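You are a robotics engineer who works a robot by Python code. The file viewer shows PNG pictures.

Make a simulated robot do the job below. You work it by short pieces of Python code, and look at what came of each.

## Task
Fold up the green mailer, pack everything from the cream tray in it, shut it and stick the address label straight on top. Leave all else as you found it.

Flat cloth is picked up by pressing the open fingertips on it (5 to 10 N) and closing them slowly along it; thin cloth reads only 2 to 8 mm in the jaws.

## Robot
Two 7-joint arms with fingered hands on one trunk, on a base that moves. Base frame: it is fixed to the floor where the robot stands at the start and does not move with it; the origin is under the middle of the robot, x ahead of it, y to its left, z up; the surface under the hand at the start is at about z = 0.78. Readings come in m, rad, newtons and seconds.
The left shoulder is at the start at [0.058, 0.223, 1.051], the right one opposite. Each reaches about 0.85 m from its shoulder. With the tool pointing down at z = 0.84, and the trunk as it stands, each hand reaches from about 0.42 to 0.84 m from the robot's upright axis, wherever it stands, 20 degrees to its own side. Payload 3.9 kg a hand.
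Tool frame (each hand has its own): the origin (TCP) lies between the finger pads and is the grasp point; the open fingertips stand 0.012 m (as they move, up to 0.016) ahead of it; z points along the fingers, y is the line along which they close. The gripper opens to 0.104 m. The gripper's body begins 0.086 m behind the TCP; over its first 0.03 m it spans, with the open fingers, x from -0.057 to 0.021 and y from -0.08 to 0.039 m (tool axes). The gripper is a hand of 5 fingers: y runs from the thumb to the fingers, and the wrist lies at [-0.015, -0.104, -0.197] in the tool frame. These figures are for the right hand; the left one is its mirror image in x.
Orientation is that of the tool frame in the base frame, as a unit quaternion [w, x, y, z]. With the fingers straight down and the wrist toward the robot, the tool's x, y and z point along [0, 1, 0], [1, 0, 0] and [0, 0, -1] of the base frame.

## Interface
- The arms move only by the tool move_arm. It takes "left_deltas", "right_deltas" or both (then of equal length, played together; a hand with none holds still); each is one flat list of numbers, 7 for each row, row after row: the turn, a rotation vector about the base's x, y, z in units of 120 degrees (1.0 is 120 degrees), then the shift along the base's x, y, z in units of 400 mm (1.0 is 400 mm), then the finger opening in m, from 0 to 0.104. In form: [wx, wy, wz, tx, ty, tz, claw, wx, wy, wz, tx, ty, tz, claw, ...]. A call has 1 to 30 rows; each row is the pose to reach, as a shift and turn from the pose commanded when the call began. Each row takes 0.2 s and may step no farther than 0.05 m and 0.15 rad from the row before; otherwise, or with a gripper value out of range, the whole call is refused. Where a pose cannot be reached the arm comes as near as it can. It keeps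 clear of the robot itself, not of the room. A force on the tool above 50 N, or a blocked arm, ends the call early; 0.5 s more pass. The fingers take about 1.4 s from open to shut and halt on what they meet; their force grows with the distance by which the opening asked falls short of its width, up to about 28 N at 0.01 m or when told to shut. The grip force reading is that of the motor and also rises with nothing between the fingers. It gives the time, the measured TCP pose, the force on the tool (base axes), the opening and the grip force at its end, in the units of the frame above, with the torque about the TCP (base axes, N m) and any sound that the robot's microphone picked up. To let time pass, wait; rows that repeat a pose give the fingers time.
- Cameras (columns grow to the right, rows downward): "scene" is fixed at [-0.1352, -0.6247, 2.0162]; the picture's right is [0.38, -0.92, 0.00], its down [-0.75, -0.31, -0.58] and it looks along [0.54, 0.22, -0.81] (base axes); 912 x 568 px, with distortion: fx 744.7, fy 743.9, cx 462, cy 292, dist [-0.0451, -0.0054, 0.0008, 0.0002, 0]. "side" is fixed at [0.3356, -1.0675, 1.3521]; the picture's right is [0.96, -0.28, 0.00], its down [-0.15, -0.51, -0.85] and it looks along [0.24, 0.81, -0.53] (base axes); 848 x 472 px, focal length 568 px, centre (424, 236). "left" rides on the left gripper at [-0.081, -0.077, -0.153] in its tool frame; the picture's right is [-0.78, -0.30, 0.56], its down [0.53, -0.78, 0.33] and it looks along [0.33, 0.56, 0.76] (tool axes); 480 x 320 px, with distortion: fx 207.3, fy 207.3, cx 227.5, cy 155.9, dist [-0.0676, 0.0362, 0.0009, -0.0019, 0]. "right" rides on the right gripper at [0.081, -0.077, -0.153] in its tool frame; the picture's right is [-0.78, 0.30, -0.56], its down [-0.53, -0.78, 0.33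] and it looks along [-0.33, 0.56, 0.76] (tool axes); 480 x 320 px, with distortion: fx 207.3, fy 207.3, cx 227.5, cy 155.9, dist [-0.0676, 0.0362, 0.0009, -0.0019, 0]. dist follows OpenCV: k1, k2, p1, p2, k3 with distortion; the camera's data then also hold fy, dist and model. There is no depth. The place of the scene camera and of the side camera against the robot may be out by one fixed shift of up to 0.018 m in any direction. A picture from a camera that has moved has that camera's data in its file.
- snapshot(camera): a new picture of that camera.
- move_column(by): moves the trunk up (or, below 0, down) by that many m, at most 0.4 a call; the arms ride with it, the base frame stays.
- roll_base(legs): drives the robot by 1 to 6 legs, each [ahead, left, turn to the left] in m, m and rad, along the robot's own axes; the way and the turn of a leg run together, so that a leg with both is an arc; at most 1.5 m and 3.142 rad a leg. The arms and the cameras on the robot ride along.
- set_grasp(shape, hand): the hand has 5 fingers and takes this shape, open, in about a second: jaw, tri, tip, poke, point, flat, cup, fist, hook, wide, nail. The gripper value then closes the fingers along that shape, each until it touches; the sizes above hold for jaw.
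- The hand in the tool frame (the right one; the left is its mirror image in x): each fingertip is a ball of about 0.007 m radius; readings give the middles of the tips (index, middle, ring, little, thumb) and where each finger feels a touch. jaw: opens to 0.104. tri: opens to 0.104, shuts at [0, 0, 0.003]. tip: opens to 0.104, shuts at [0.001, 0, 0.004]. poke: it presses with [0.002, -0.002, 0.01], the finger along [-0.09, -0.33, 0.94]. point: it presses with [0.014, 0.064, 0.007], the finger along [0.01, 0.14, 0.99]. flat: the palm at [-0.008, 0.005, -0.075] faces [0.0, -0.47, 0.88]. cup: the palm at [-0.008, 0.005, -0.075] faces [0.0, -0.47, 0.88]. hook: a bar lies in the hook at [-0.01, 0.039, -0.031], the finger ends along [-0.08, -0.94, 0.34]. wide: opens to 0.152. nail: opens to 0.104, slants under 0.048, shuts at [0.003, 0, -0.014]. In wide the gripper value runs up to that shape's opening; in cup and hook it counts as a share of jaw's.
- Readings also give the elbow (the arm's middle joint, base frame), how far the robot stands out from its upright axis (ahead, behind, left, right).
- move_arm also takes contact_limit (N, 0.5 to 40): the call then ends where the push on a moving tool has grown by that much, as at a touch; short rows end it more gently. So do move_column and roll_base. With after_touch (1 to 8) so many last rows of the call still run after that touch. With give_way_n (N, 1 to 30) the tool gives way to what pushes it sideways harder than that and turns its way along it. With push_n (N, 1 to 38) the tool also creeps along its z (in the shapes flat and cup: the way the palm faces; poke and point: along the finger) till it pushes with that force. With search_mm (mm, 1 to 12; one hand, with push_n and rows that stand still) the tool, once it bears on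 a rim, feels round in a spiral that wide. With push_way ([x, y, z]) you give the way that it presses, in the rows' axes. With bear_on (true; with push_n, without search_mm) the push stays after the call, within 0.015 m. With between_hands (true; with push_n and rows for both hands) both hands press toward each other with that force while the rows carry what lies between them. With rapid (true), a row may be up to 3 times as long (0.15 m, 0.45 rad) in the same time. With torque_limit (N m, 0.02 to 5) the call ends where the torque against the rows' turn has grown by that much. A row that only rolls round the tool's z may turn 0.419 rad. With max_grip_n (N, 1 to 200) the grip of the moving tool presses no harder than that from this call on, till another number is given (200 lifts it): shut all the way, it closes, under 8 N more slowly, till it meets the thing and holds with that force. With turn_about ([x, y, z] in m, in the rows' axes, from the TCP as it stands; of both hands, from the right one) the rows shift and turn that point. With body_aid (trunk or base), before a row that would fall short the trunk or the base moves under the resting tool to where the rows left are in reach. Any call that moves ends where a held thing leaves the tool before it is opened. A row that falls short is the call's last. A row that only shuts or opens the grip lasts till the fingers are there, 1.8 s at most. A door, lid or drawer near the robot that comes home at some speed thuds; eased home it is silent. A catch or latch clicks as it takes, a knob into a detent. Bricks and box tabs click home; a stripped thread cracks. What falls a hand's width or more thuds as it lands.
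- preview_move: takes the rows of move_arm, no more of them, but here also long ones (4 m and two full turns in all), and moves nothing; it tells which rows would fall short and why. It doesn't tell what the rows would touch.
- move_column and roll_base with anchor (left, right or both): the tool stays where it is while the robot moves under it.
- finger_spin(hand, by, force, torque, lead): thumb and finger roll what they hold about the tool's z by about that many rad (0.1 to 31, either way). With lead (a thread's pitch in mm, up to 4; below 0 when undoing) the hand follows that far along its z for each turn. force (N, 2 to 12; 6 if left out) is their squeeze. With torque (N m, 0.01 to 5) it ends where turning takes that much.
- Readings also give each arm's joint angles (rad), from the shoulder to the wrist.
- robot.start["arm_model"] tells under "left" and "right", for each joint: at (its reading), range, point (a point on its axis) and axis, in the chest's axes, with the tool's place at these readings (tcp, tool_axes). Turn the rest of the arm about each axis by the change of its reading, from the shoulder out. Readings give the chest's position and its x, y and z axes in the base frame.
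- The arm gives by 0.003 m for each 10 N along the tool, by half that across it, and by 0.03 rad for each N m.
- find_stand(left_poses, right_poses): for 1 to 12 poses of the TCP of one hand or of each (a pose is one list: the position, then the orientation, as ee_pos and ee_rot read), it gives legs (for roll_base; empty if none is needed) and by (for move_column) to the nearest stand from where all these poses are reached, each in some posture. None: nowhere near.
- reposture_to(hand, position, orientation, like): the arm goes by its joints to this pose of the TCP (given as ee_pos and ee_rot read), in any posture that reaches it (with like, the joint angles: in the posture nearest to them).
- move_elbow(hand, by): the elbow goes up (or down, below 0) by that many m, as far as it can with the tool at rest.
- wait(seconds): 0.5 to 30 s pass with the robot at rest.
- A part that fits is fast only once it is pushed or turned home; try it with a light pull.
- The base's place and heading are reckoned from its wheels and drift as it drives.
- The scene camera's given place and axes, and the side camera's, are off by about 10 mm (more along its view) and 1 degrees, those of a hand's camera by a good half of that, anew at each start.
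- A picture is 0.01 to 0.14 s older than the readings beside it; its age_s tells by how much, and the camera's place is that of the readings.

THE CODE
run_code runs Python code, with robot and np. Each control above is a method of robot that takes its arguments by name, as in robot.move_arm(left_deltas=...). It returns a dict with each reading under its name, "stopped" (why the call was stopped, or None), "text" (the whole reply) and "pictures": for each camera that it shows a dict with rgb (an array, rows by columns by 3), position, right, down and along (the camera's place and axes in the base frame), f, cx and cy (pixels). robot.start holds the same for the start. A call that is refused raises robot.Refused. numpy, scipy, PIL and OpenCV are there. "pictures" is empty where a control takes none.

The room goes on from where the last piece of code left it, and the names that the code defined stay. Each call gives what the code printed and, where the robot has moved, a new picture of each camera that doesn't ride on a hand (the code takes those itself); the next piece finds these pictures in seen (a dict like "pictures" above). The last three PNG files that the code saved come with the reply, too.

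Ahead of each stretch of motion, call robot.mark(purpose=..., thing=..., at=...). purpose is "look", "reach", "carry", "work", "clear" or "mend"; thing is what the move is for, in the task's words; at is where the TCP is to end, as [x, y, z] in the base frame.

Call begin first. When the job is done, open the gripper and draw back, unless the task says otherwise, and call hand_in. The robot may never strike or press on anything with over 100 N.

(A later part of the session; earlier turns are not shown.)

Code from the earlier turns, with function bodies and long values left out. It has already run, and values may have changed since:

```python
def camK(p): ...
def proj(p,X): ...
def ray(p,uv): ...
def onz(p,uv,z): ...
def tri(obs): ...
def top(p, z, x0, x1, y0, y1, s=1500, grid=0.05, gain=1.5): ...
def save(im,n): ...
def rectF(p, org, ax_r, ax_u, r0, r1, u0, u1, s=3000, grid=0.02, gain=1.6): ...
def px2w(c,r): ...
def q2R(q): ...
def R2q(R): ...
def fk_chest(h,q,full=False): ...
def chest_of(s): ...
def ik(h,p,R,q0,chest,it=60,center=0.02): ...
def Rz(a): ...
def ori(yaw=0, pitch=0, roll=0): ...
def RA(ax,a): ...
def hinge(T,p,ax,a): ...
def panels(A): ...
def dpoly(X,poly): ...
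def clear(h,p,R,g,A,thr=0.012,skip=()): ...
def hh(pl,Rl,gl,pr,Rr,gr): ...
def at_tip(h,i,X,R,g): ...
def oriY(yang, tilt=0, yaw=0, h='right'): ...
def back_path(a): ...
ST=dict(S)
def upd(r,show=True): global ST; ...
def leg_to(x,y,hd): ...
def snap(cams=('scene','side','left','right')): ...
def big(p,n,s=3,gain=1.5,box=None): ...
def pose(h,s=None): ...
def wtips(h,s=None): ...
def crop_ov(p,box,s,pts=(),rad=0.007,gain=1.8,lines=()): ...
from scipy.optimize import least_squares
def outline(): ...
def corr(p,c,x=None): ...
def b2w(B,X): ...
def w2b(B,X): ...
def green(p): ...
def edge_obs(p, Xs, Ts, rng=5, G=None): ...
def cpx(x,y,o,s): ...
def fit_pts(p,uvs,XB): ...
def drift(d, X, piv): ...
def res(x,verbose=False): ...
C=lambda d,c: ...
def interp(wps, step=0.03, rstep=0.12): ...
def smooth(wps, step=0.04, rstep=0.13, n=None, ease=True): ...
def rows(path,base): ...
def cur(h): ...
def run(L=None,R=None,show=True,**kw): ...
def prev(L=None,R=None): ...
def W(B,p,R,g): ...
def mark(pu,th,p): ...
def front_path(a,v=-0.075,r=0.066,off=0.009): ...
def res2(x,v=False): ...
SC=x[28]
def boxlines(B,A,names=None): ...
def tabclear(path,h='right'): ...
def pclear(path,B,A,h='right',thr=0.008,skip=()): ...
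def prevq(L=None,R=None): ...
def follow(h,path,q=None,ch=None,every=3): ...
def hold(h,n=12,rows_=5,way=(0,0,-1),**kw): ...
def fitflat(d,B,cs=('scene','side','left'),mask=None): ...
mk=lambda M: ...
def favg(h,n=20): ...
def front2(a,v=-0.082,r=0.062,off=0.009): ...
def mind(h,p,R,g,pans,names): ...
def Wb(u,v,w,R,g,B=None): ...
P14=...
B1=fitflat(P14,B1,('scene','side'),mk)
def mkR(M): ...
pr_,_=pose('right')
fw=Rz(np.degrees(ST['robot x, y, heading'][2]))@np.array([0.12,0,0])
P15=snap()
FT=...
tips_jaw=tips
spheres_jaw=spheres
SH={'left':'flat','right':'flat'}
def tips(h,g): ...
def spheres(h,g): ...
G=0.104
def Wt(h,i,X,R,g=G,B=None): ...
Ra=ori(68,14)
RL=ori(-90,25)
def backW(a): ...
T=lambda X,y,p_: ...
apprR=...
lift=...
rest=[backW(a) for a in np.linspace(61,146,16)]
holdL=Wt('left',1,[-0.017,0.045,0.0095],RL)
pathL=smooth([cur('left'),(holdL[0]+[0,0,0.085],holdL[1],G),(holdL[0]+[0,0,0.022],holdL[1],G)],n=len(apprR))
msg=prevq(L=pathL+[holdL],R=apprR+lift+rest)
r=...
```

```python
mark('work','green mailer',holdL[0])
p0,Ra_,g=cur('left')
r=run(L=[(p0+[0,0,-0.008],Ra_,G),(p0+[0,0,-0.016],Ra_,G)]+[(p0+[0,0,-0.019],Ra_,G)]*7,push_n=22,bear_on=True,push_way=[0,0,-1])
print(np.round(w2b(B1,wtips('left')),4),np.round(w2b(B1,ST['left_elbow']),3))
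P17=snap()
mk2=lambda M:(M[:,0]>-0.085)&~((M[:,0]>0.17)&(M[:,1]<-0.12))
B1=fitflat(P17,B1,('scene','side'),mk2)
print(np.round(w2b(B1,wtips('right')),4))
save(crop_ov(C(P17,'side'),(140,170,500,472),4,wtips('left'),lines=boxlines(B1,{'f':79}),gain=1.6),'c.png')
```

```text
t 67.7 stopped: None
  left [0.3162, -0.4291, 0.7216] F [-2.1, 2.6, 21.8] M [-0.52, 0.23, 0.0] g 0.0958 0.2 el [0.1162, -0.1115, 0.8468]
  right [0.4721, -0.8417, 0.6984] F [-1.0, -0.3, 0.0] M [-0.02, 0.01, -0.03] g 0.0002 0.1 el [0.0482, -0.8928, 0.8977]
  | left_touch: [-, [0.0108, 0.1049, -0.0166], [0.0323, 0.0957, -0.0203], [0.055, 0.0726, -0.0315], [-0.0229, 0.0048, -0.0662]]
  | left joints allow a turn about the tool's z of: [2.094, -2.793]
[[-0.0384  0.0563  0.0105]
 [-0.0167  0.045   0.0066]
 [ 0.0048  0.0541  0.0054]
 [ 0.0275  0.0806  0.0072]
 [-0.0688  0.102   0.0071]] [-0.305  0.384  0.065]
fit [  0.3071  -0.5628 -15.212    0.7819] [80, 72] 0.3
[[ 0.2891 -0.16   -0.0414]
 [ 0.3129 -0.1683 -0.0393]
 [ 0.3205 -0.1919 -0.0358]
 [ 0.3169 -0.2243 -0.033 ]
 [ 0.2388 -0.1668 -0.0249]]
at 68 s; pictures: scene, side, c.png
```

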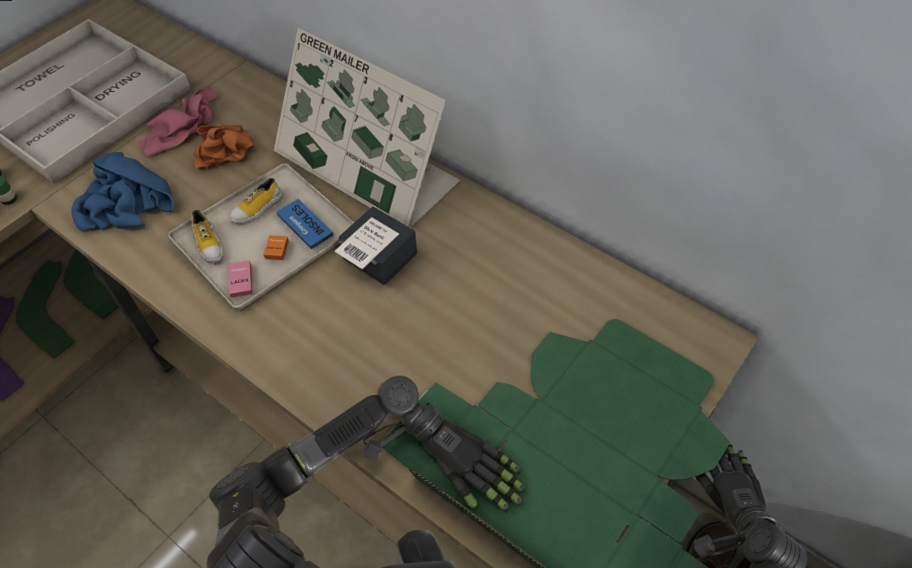

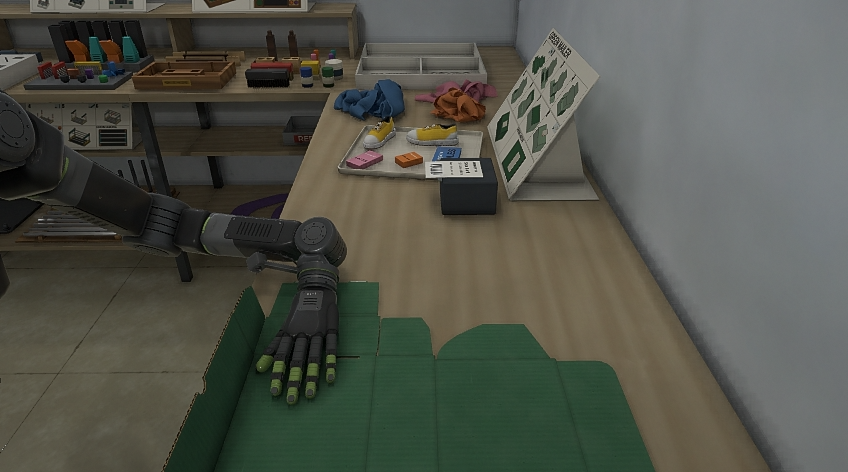

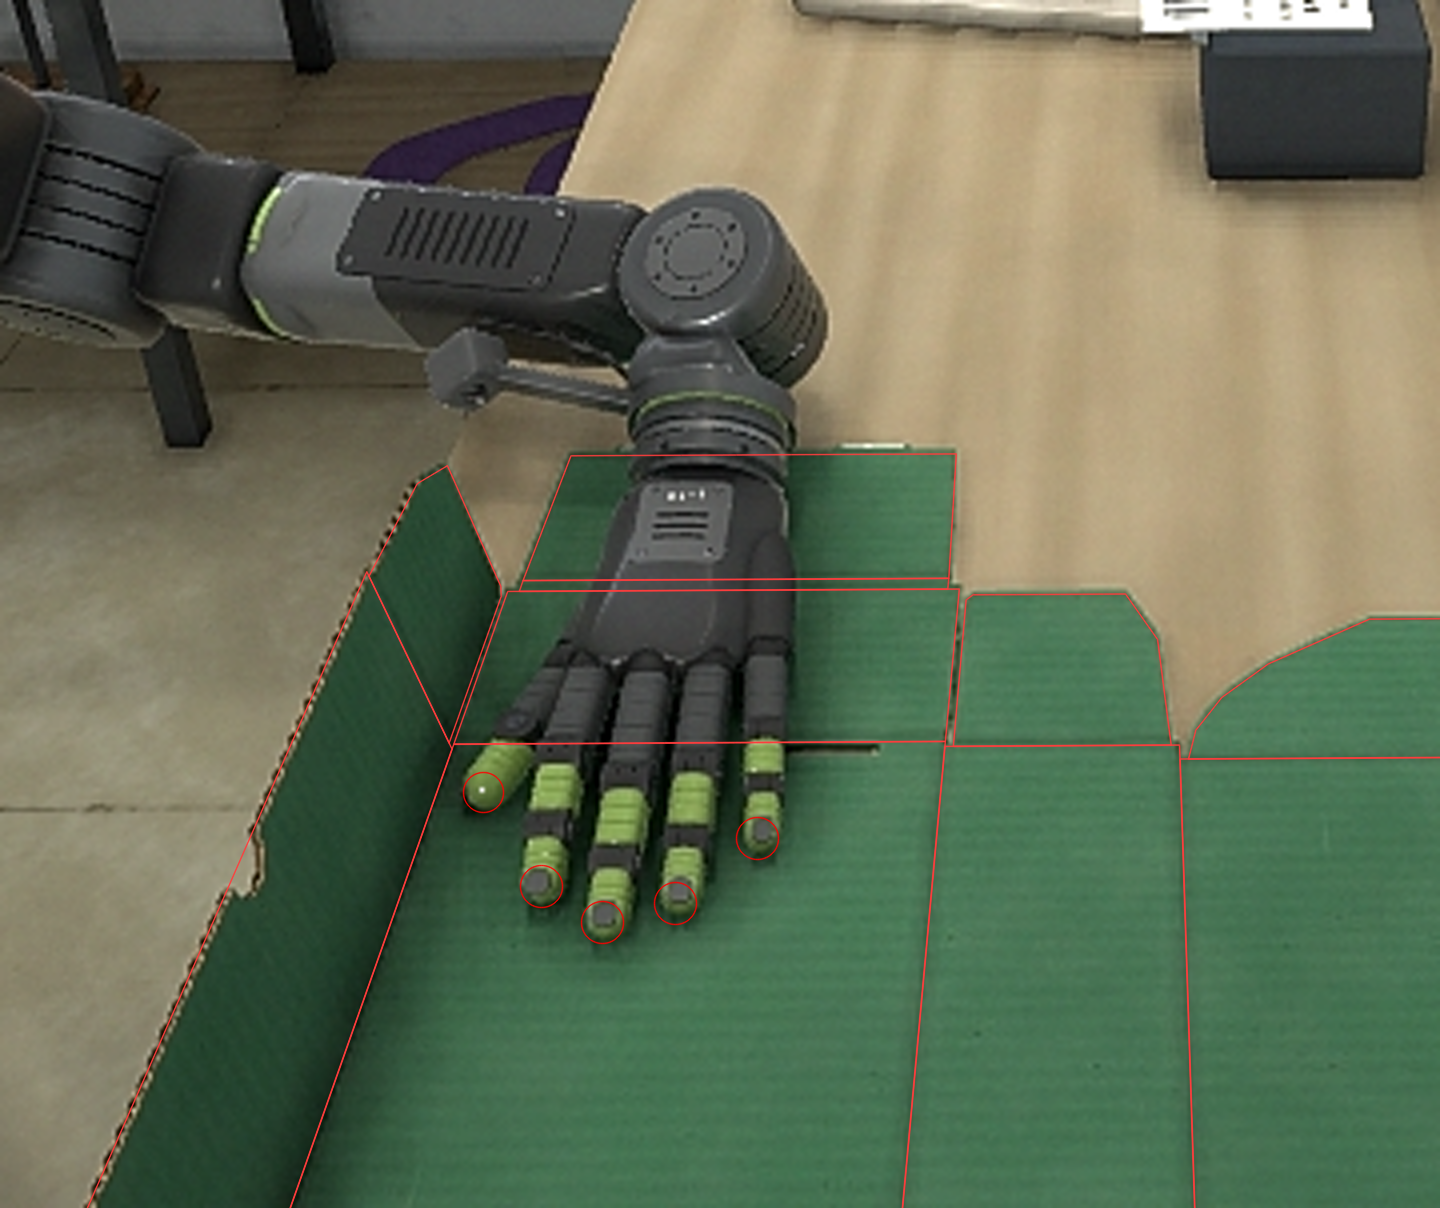

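```python
lift=smooth([cur('right'),T([0.242,-0.165,0.028],42,14),T([0.230,-0.137,0.037],47,14),backW(25),backW(35),backW(45),backW(55)],step=0.012,rstep=0.06)
mark('work','back wall of the mailer',lift[-1][0])
r=run(R=lift)
P18=snap()
L=boxlines(B1,{'f':79,'b':55})
save(crop_ov(C(P18,'right'),(0,0,480,320),3,wtips('right'),lines=L,gain=1.3),'a.png')
save(crop_ov(C(P18,'side'),(140,120,700,472),2.5,wtips('right'),lines=L,gain=1.6),'c.png')
```

```text
t 71.2 stopped: None
  left [0.319, -0.4295, 0.7221] F [2.0, 1.0, 20.7] M [-0.75, 0.49, -0.02] g 0.0 0.1 el [0.1141, -0.1158, 0.8488]
  right [0.4411, -0.7661, 0.812] F [2.8, -2.7, 0.8] M [0.13, 0.19, -0.03] g 0.0958 0.2 el [0.0685, -0.909, 0.9407]
  | left_touch: [[-0.0124, 0.0946, -0.0198], [0.0101, 0.1038, -0.0146], [0.0322, 0.0946, -0.0195], -, [-0.0263, 0.0036, -0.0659]]
  | right_touch: [-, -, -, -, [0.0429, 0.038, -0.0614]]
  | right joints allow a turn about the tool's z of: [3.316, -0.698]
at 71 s; pictures: scene, side, a.png, c.png
```

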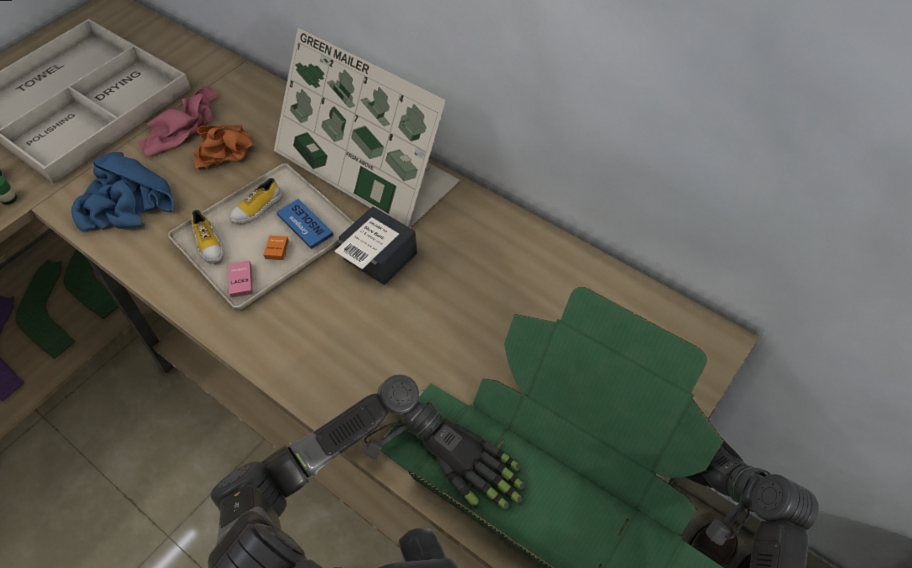

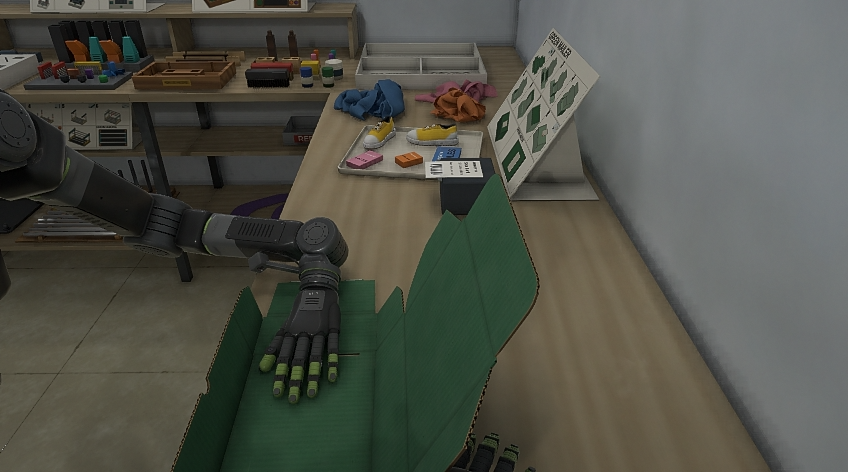

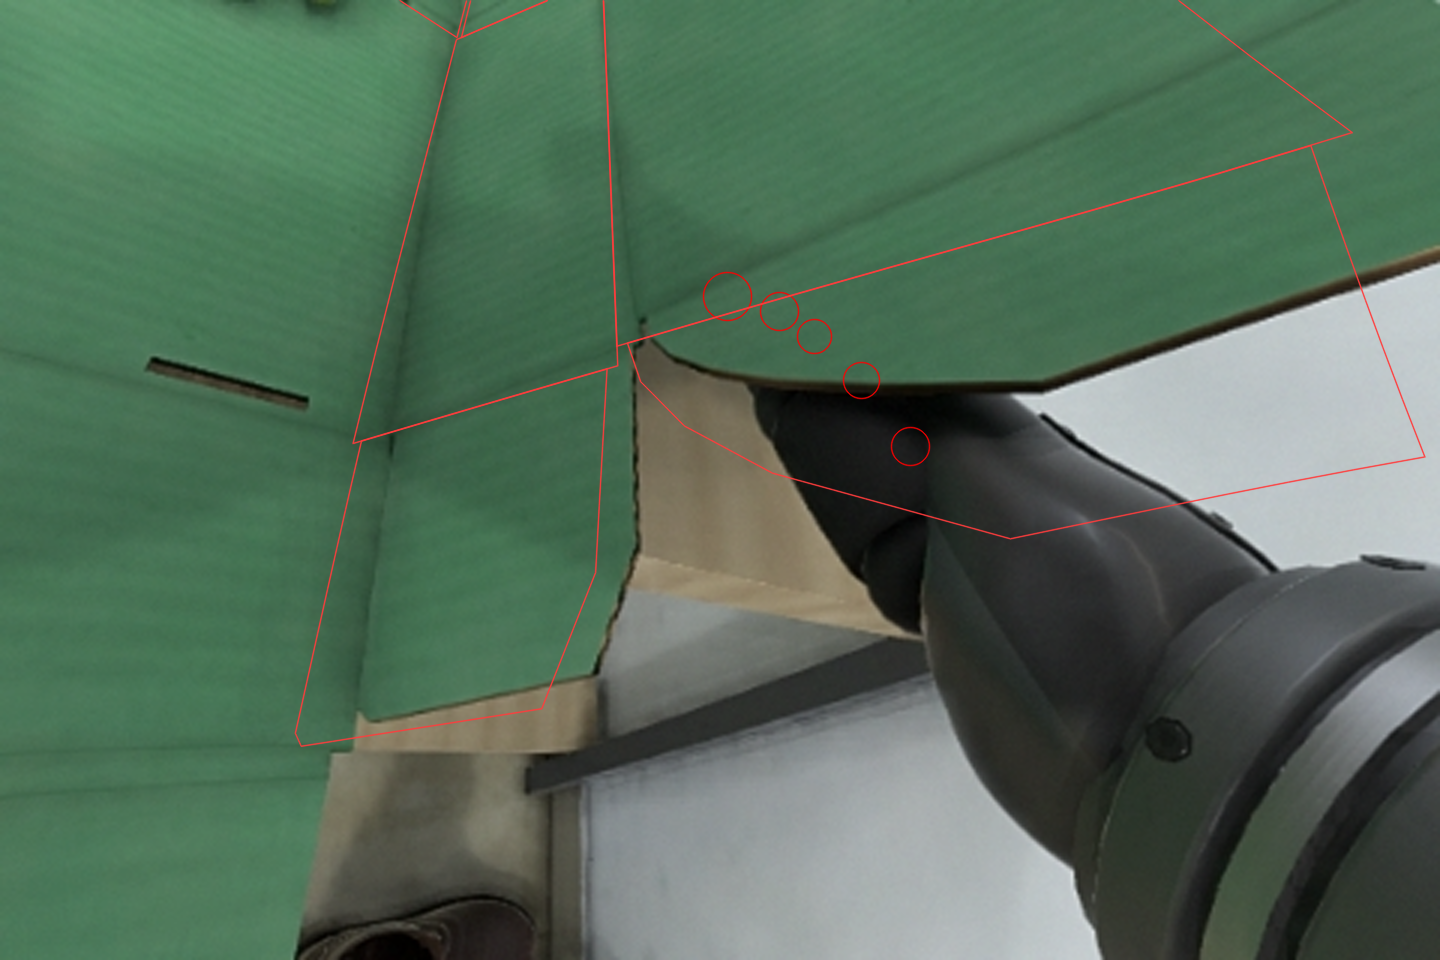

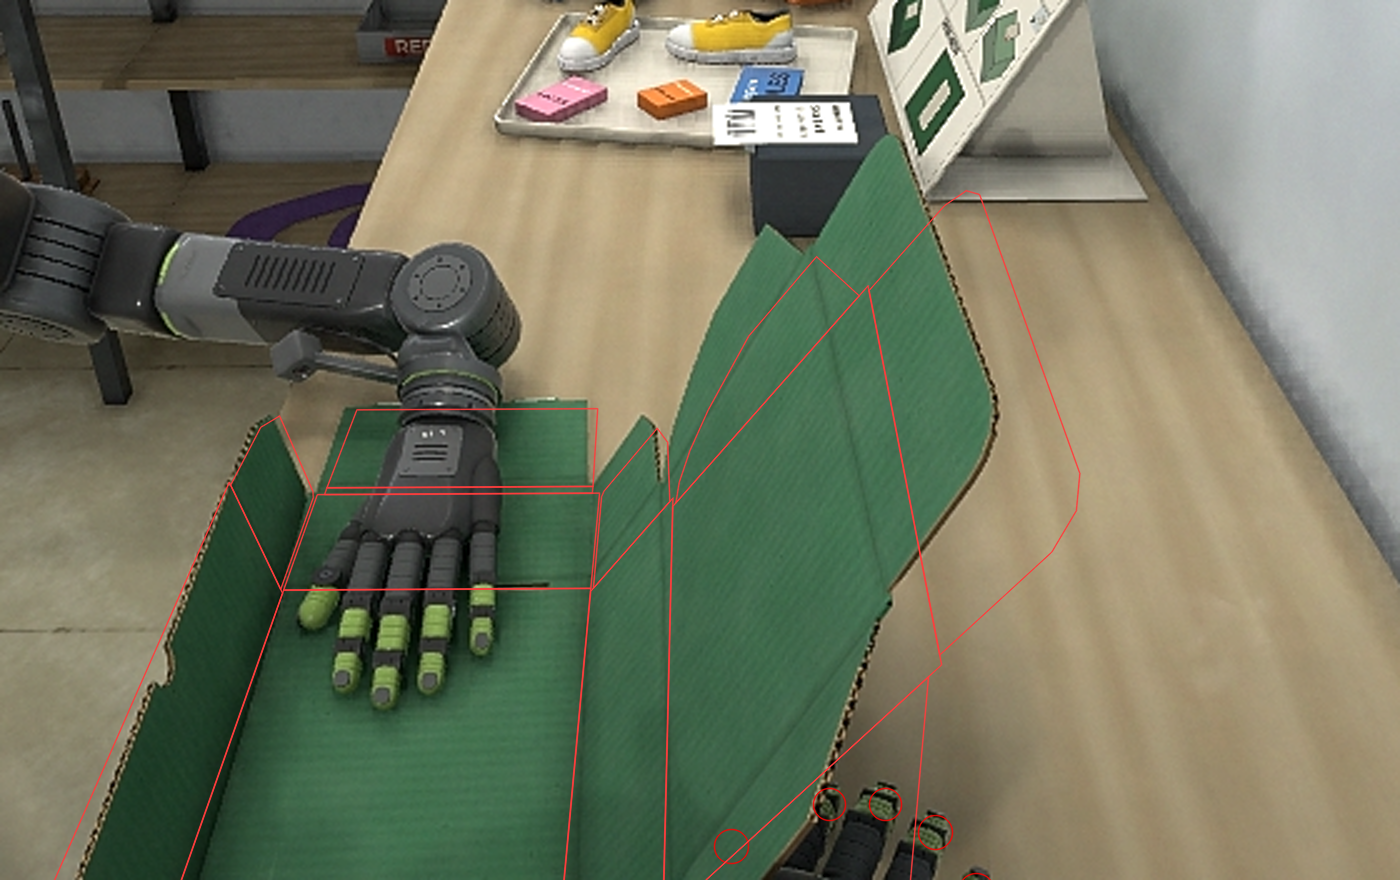

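```python
def pan_T(A):
    g=lambda k:A.get(k,0); I=np.eye(4); z=0.001; T_={'floor':I}
    T_['f']=hinge(I,(-.0875,0,z),(0,1,0),g('f')); T_['b']=hinge(I,(.0875,0,z),(0,-1,0),g('b'))
    T_['lid']=hinge(T_['b'],(.171,0,z),(0,-1,0),g('lid')); T_['tuck']=hinge(T_['lid'],(.341,0,z),(0,-1,0),g('tuck'))
    for s,n in [(1,'L'),(-1,'R')]:
        T_['ef'+n]=hinge(T_['f'],(0,s*.1305,z),(s,0,0),g('ef'+n)); T_['eb'+n]=hinge(T_['b'],(0,s*.1305,z),(s,0,0),g('eb'+n))
        T_['d'+n]=hinge(T_['lid'],(0,s*.1235,z),(s,0,0),g('d'+n)); T_['o'+n]=hinge(I,(0,s*.133,z),(s,0,0),g('o'+n))
        Ts=hinge(T_['o'+n],(0,s*.217,z),(s,0,0),g('i'+n)/2); T_['s'+n]=Ts; T_['i'+n]=hinge(Ts,(0,s*.2235,z),(s,0,0),g('i'+n)/2)
    return T_
def which(u,v):
    n='L' if v>0 else 'R'; a=abs(v)
    if u>0.341: return 'tuck'
    if u>0.171: return 'd'+n if a>0.1235 else 'lid'
    if u>0.0875: return 'eb'+n if a>0.1305 else 'b'
    if u<-0.0875: return 'ef'+n if a>0.1305 else 'f'
    return 'i'+n if a>0.2235 else 's'+n if a>0.217 else 'o'+n if a>0.133 else 'floor'
def bpt(B,A,uv,T_=None):
    T_=T_ or pan_T(A); return b2w(B,np.array([(T_[which(u,v)]@[u,v,0.001,1])[:3] for u,v in uv])*SC)
def fitpts(obs,B,A,free,pri=25,Bs=(0.02,0.02,10)):
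    # obs: list of (picture, flat coords, pixel)
    def un(x): return np.r_[x[:3],B[3]],{**A,**dict(zip(free,x[3:]))}
    x0=np.r_[B[:3],[A.get(k,0) for k in free]]
    def f(x):
        B_,A_=un(x); T_=pan_T(A_)
        return np.r_[np.concatenate([proj(p,bpt(B_,A_,[q],T_)[0])-np.array(px) for p,q,px in obs]),(x[:3]-x0[:3])/np.array(Bs),(x[3:]-x0[3:])/pri]
    s=least_squares(f,x0,loss='soft_l1',x_scale=np.r_[0.002,0.002,1,[2]*len(free)]); B_,A_=un(s.x)
    print('B',np.round(B_,4),{k:round(float(v),1) for k,v in A_.items()},'res',np.round(np.linalg.norm(s.fun[:2*len(obs)].reshape(-1,2),axis=1),1)); return B_,A_
ps=C(P18,'side');pr=C(P18,'right');pc=C(P18,'scene')
cs=lambda x,y:cpx(x,y,(140,120),2.5); c3=lambda x,y:cpx(x,y,(0,0),3)
obs=[(ps,(-.081,.305),cs(345,407)),(ps,(.081,.305),cs(587,400)),(ps,(.308,.198),cs(767,225)),(ps,(.341,-.1235),cs(892,602)),(ps,(-.16,0),cs(170,660)),(ps,(.152,.2135),cs(643,416)),
     (pr,(-.0,-.127),None),(pr,(.046,-.127),c3(228,384)),(pr,(.152,-.2135),c3(596,675)),(pr,(.245,-.198),c3(1043,385)),(pr,(.1715,-.1235),c3(643,320)),(pr,(.083,-.217),c3(330,752)),
     (pc,(.308,.198),(515,314)),(pc,(.308,-.198),(724,441)),(pc,(.081,.305),(432,383))]
B2,A2=fitpts([o for o in obs if o[2] is not None],B1,{'f':78,'b':55,'lid':8,'dR':15},['f','b','lid','dR'])
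L=boxlines(B2,A2)
save(crop_ov(pr,(0,0,480,320),3,wtips('right'),lines=L,gain=1.3),'a.png')
print(np.round(w2b(B2,wtips('right')),3),np.round(w2b(B2,wtips('left')),3))
```

```text
B [  0.3131  -0.5628 -12.8464   0.7819] {'f': 79.7, 'b': 60.7, 'lid': 2.4, 'dR': 17.9} res [1.7 1.7 0.4 2.1 8.9 0.4 4.3 2.  3.  1.7 3.4 0.5 0.5 0.6]
[[ 0.194 -0.083  0.073]
 [ 0.218 -0.081  0.07 ]
 [ 0.235 -0.099  0.074]
 [ 0.245 -0.13   0.078]
 [ 0.151 -0.111  0.087]] [[-0.04   0.057  0.006]
 [-0.019  0.045  0.007]
 [ 0.005  0.054  0.006]
 [ 0.029  0.078  0.008]
 [-0.064  0.104  0.007]]
at 71 s; pictures: a.png
```

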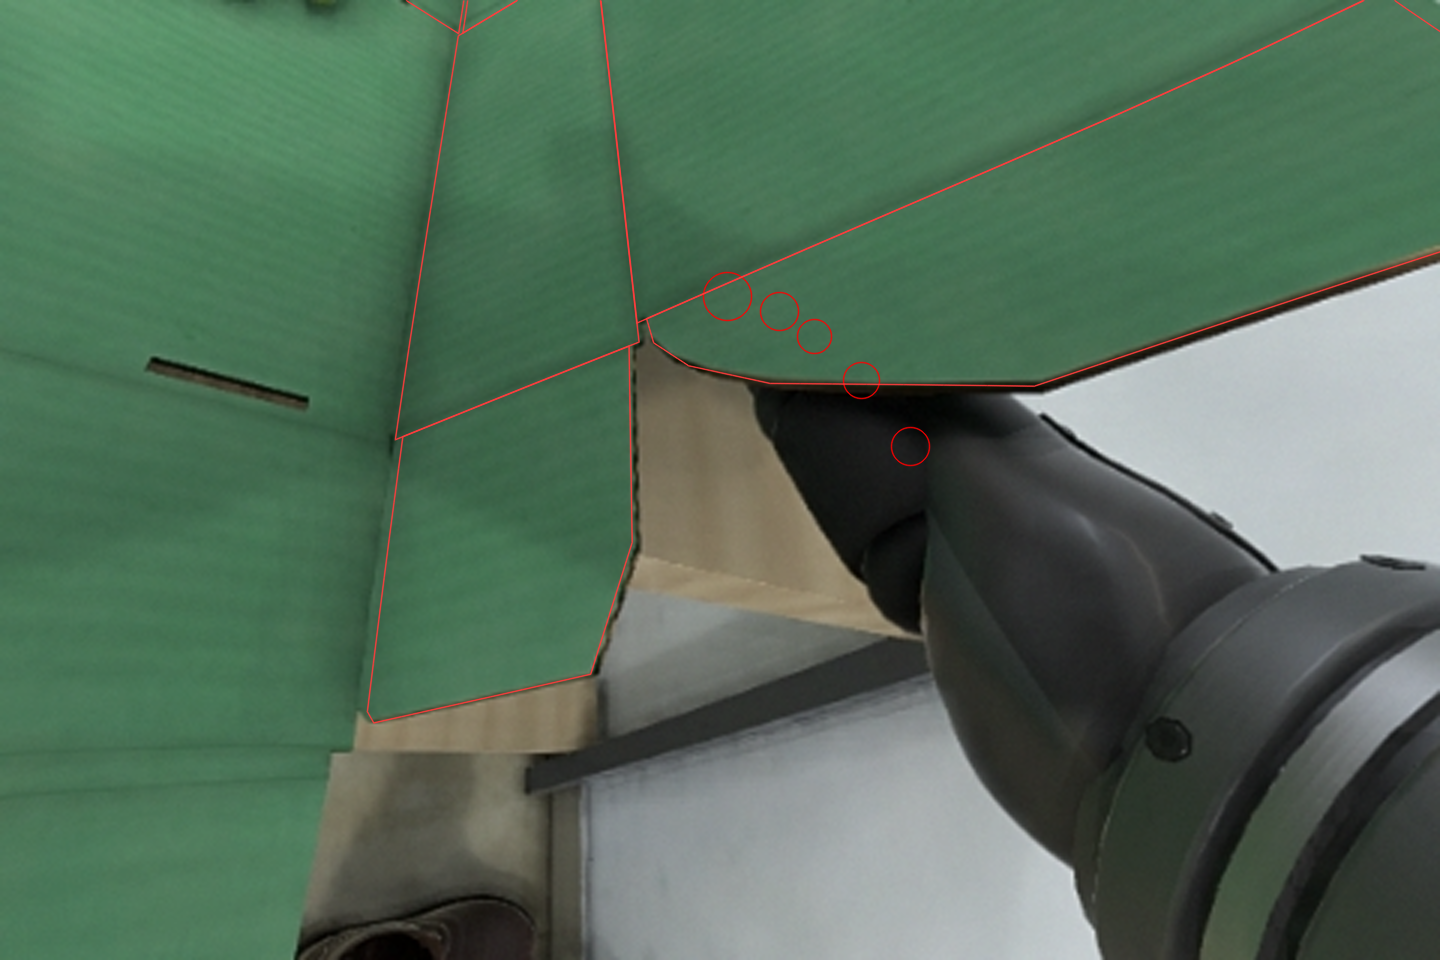

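```python
B1=B2.copy()
def backW(a):
    r=np.interp(a,[55,100],[0.106,0.102]); ar=np.radians(a)
    X=[0.0868+r*np.cos(ar)+0.009*np.sin(ar),-0.110,0.001+r*np.sin(ar)-0.009*np.cos(ar)]
    return Wt('right',4,X,ori(np.interp(a,[58,90,140],[69,80,85]),np.interp(a,[58,140],[11,2])))
f1=[backW(a) for a in np.linspace(64,124,12)]; f2=[backW(a) for a in np.linspace(127,142,6)]
print(np.round(f1[0][0]-pose('right')[0],3),prevq(R=f1+f2))
r=hold('left',32,4,show=False)
mark('work','back wall of the mailer',f2[-1][0])
r=run(R=f1)
P19=snap()
L=boxlines(B1,{'f':79,'b':124})
save(crop_ov(C(P19,'right'),(0,0,480,320),3,wtips('right'),lines=L,gain=1.3),'a.png')
save(crop_ov(C(P19,'side'),(0,60,560,472),2.5,wtips('right'),lines=L,gain=1.6),'c.png')
```

```text
[-0.006  0.003  0.005] every row is in reach
t 75.7 stopped: None
  left [0.3175, -0.4292, 0.7212] F [1.0, 1.8, 31.3] M [-0.87, 0.52, 0.0] g 0.0 0.1 el [0.115, -0.1142, 0.8434]
  right [0.3445, -0.7416, 0.8198] F [2.1, 0.2, 0.2] M [0.04, 0.09, -0.1] g 0.0958 0.1 el [0.0344, -0.9329, 0.936]
  | left_touch: [[-0.0109, 0.0935, -0.0198], [0.0108, 0.104, -0.0144], [0.0329, 0.0957, -0.0197], -, [-0.0218, 0.0035, -0.0668]]
  | right_touch: [-, -, -, -, [0.0492, 0.0578, -0.0406]]
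  | right joints allow a turn about the tool's z of: [3.491, -2.269]
at 76 s; pictures: scene, side, a.png, c.png
```

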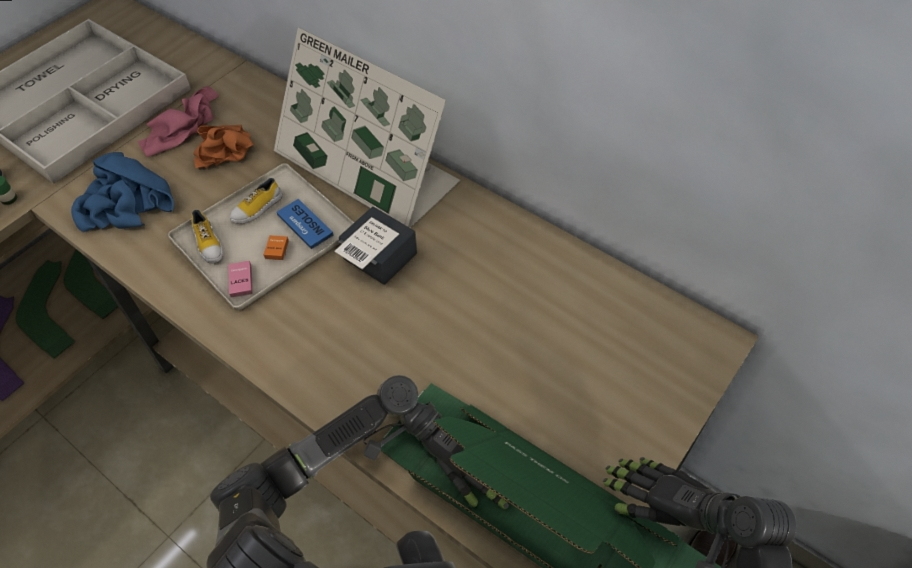

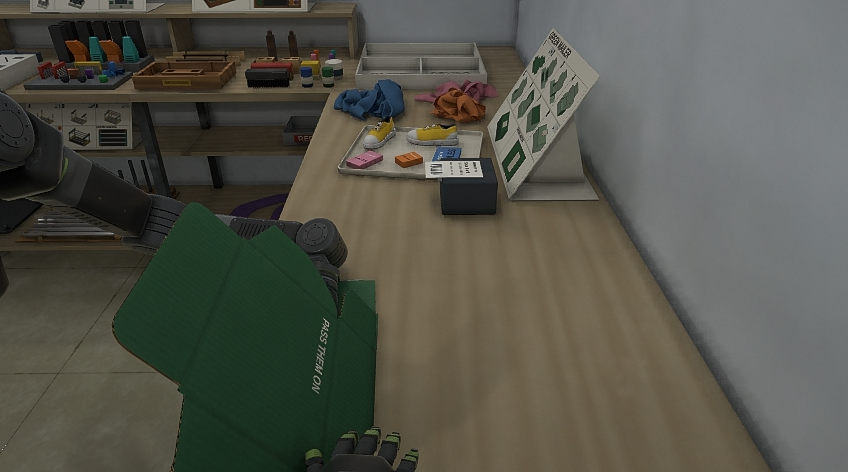

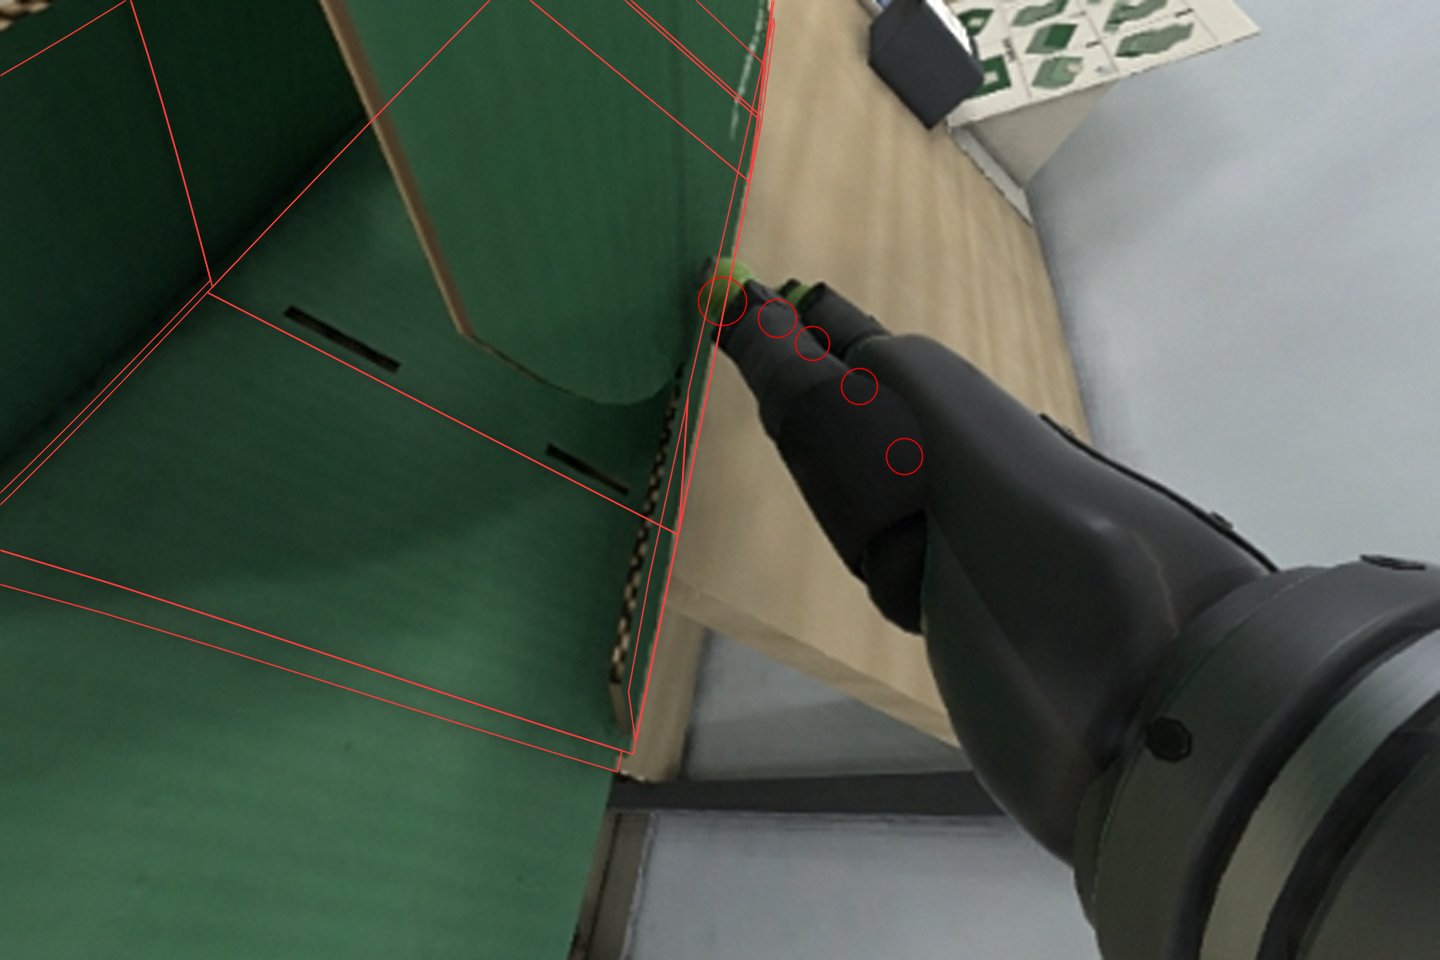

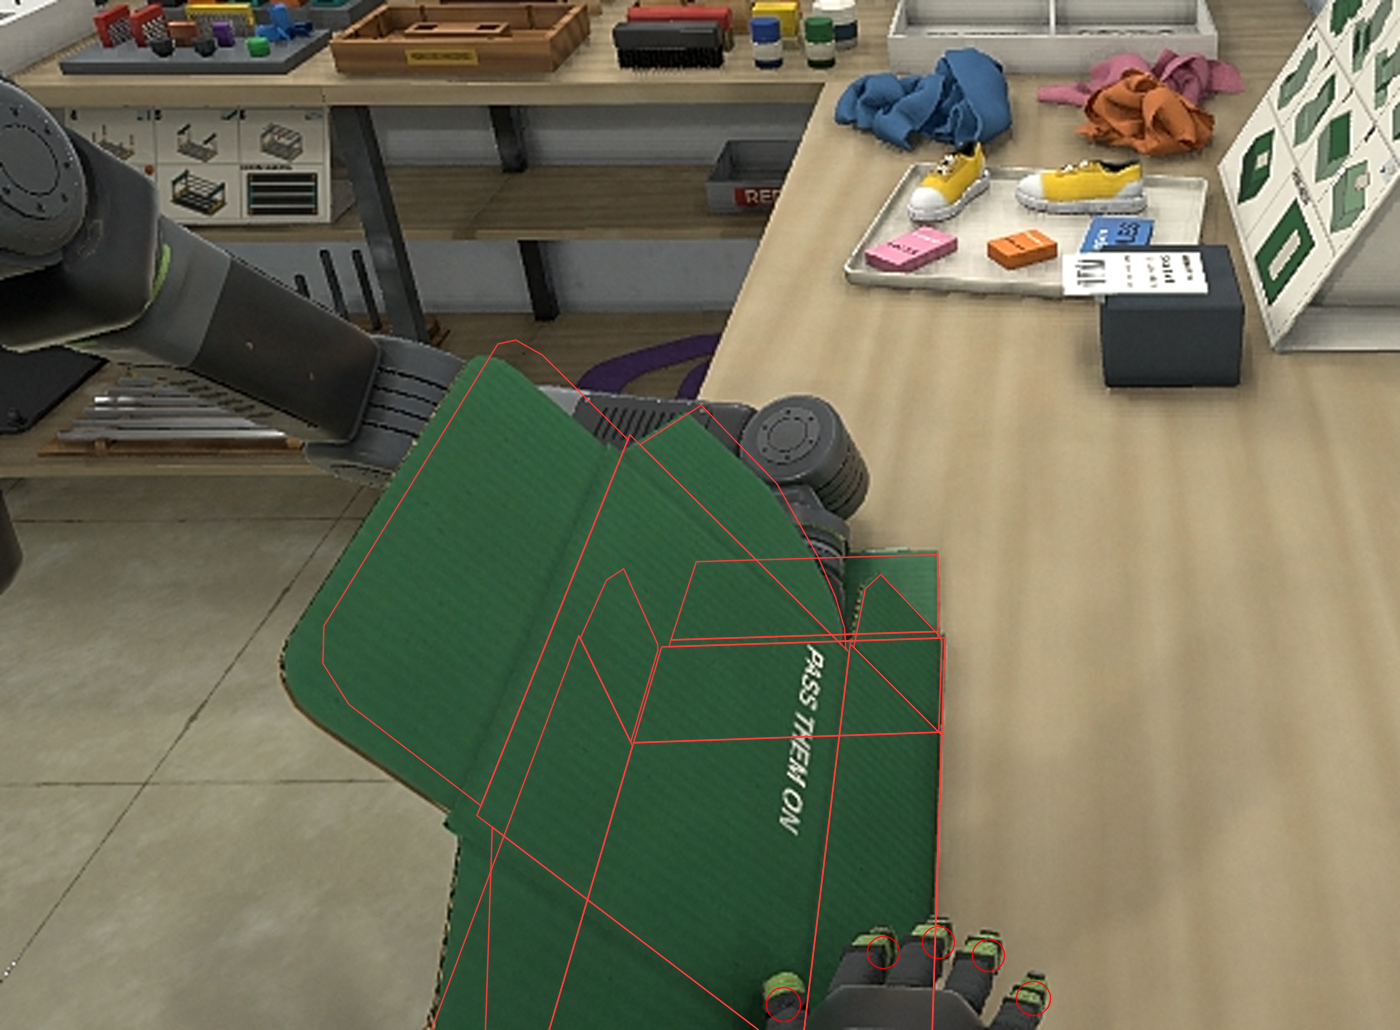

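```python
r=run(R=f2,contact_limit=7)
t=w2b(B1,wtips('right')[4]); print('polar',np.degrees(np.arctan2(t[2]-0.001,t[0]-0.0868))+5)
r=upd(robot.wait(seconds=5.0))
P20=snap(('side','right'))
save(crop_ov(C(P20,'side'),(0,60,560,472),2.5,wtips('right'),lines=boxlines(B1,{'f':79,'b':138,'lid':3}),gain=1.6),'c.png')
```

```text
t 77.5 stopped: None
  left [0.3184, -0.4309, 0.7216] F [1.6, 0.9, 31.4] M [-0.75, 0.64, -0.06] g 0.0959 0.1 el [0.1159, -0.1141, 0.8459]
  right [0.3223, -0.7389, 0.8061] F [1.0, -2.1, 5.0] M [0.4, 0.16, -0.06] g 0.0958 0.2 el [0.0227, -0.9418, 0.9303]
  | left_touch: [[-0.0121, 0.094, -0.0205], [0.0096, 0.1043, -0.015], [0.0313, 0.0954, -0.0196], -, [-0.024, 0.0029, -0.0681]]
  | right_touch: [-, -, -, -, [0.0457, 0.059, -0.0411]]
  | right joints allow a turn about the tool's z of: [2.094, -2.269]
polar 139.39158741223946
t 82.5 stopped: None
  left [0.3183, -0.4306, 0.7214] F [3.0, 0.4, 30.4] M [-0.77, 0.59, -0.05] g 0.0 0.1 el [0.1159, -0.1141, 0.8459]
  right [0.3227, -0.7384, 0.8058] F [2.1, -1.4, 4.2] M [0.36, 0.21, -0.1] g 0.0958 0.0 el [0.0227, -0.9418, 0.9303]
  | left_touch: [[-0.0121, 0.0941, -0.0212], [0.0112, 0.1035, -0.0152], [0.0337, 0.096, -0.0199], -, [-0.0235, 0.0027, -0.0676]]
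  | right_touch: [-, -, -, -, [0.0462, 0.0588, -0.0401]]
at 82 s; pictures: scene, side, c.png
```

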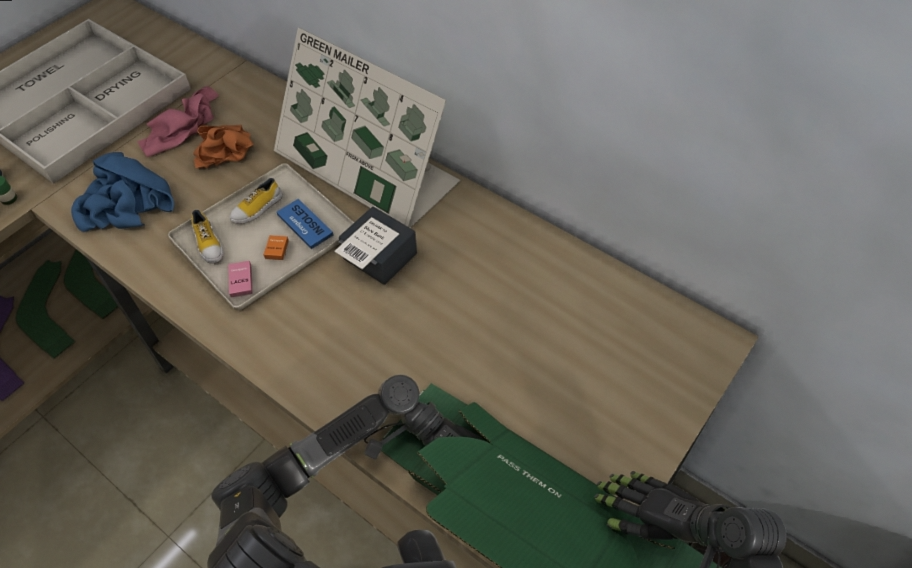

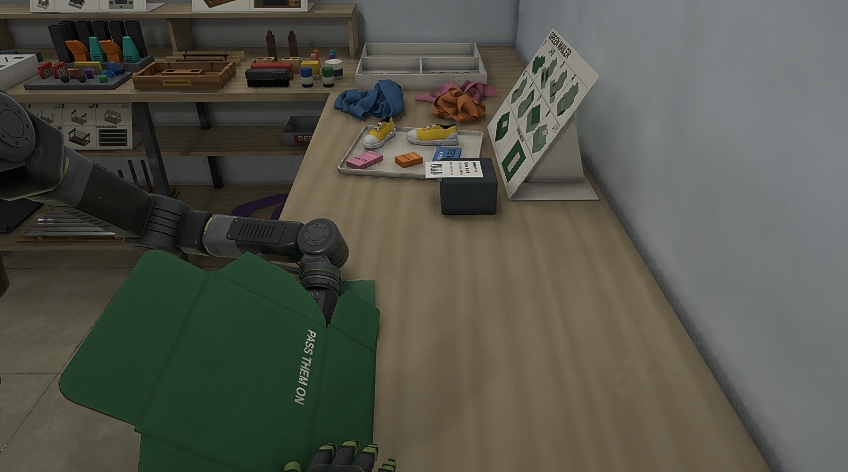

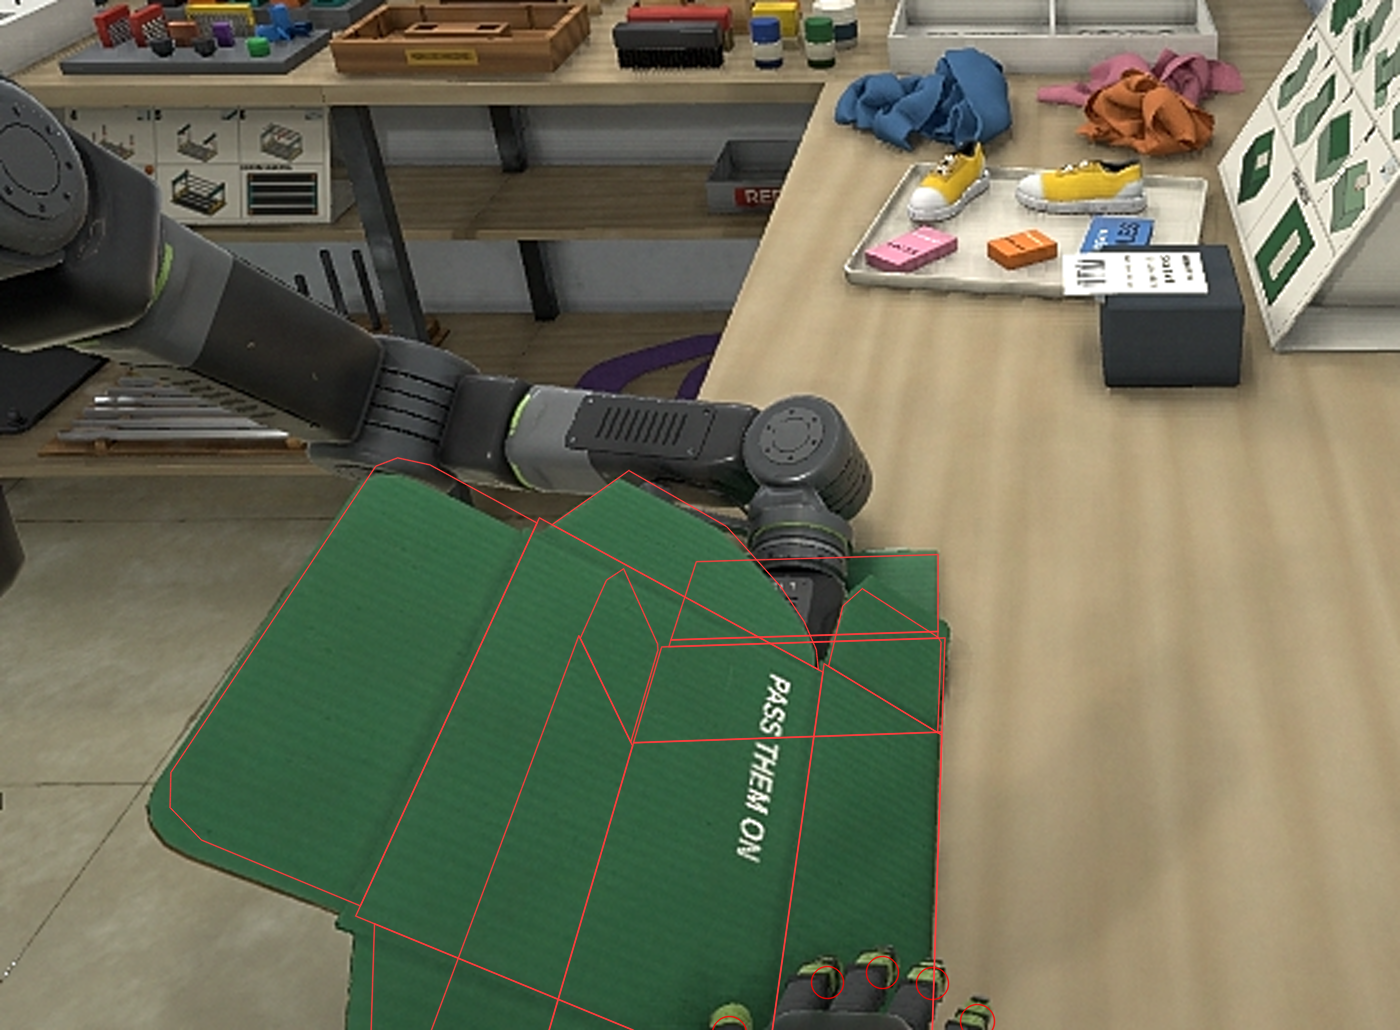

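```python
back=[backW(a) for a in np.linspace(134,78,9)]+[backW(70)]
tail=smooth([back[-1],Wt('right',4,[0.145,-0.135,0.088],ori(76,7)),Wt('right',4,[0.150,-0.20,0.075],ori(80,4))],step=0.025)
print(prevq(R=back+tail))
mark('clear','back wall of the mailer',tail[-1][0])
r=run(R=back+tail)
P21=snap()
L=boxlines(B1,{'f':79,'b':75})
save(crop_ov(C(P21,'right'),(0,0,480,320),3,wtips('right'),lines=L,gain=1.3),'a.png')
save(crop_ov(C(P21,'side'),(140,100,620,472),3,wtips('right'),lines=L,gain=1.6),'c.png')
```

```text
every row is in reach
t 86.6 stopped: None
  left [0.3184, -0.4309, 0.7214] F [1.5, 1.2, 31.6] M [-0.72, 0.45, -0.13] g 0.0 0.0 el [0.1159, -0.1141, 0.8459]
  right [0.4308, -0.8563, 0.8046] F [0.0, -0.4, 0.0] M [0.01, 0.02, 0.01] g 0.0958 0.0 el [0.1033, -0.9004, 0.9861]
  | left_touch: [[-0.0112, 0.0941, -0.0212], [0.0116, 0.1041, -0.0162], [0.0326, 0.0951, -0.0199], [0.0541, 0.0732, -0.0302], [-0.0242, 0.0026, -0.0678]]
  | right joints allow a turn about the tool's z of: [3.316, -0.175]
at 87 s; pictures: scene, side, a.png, c.png
```

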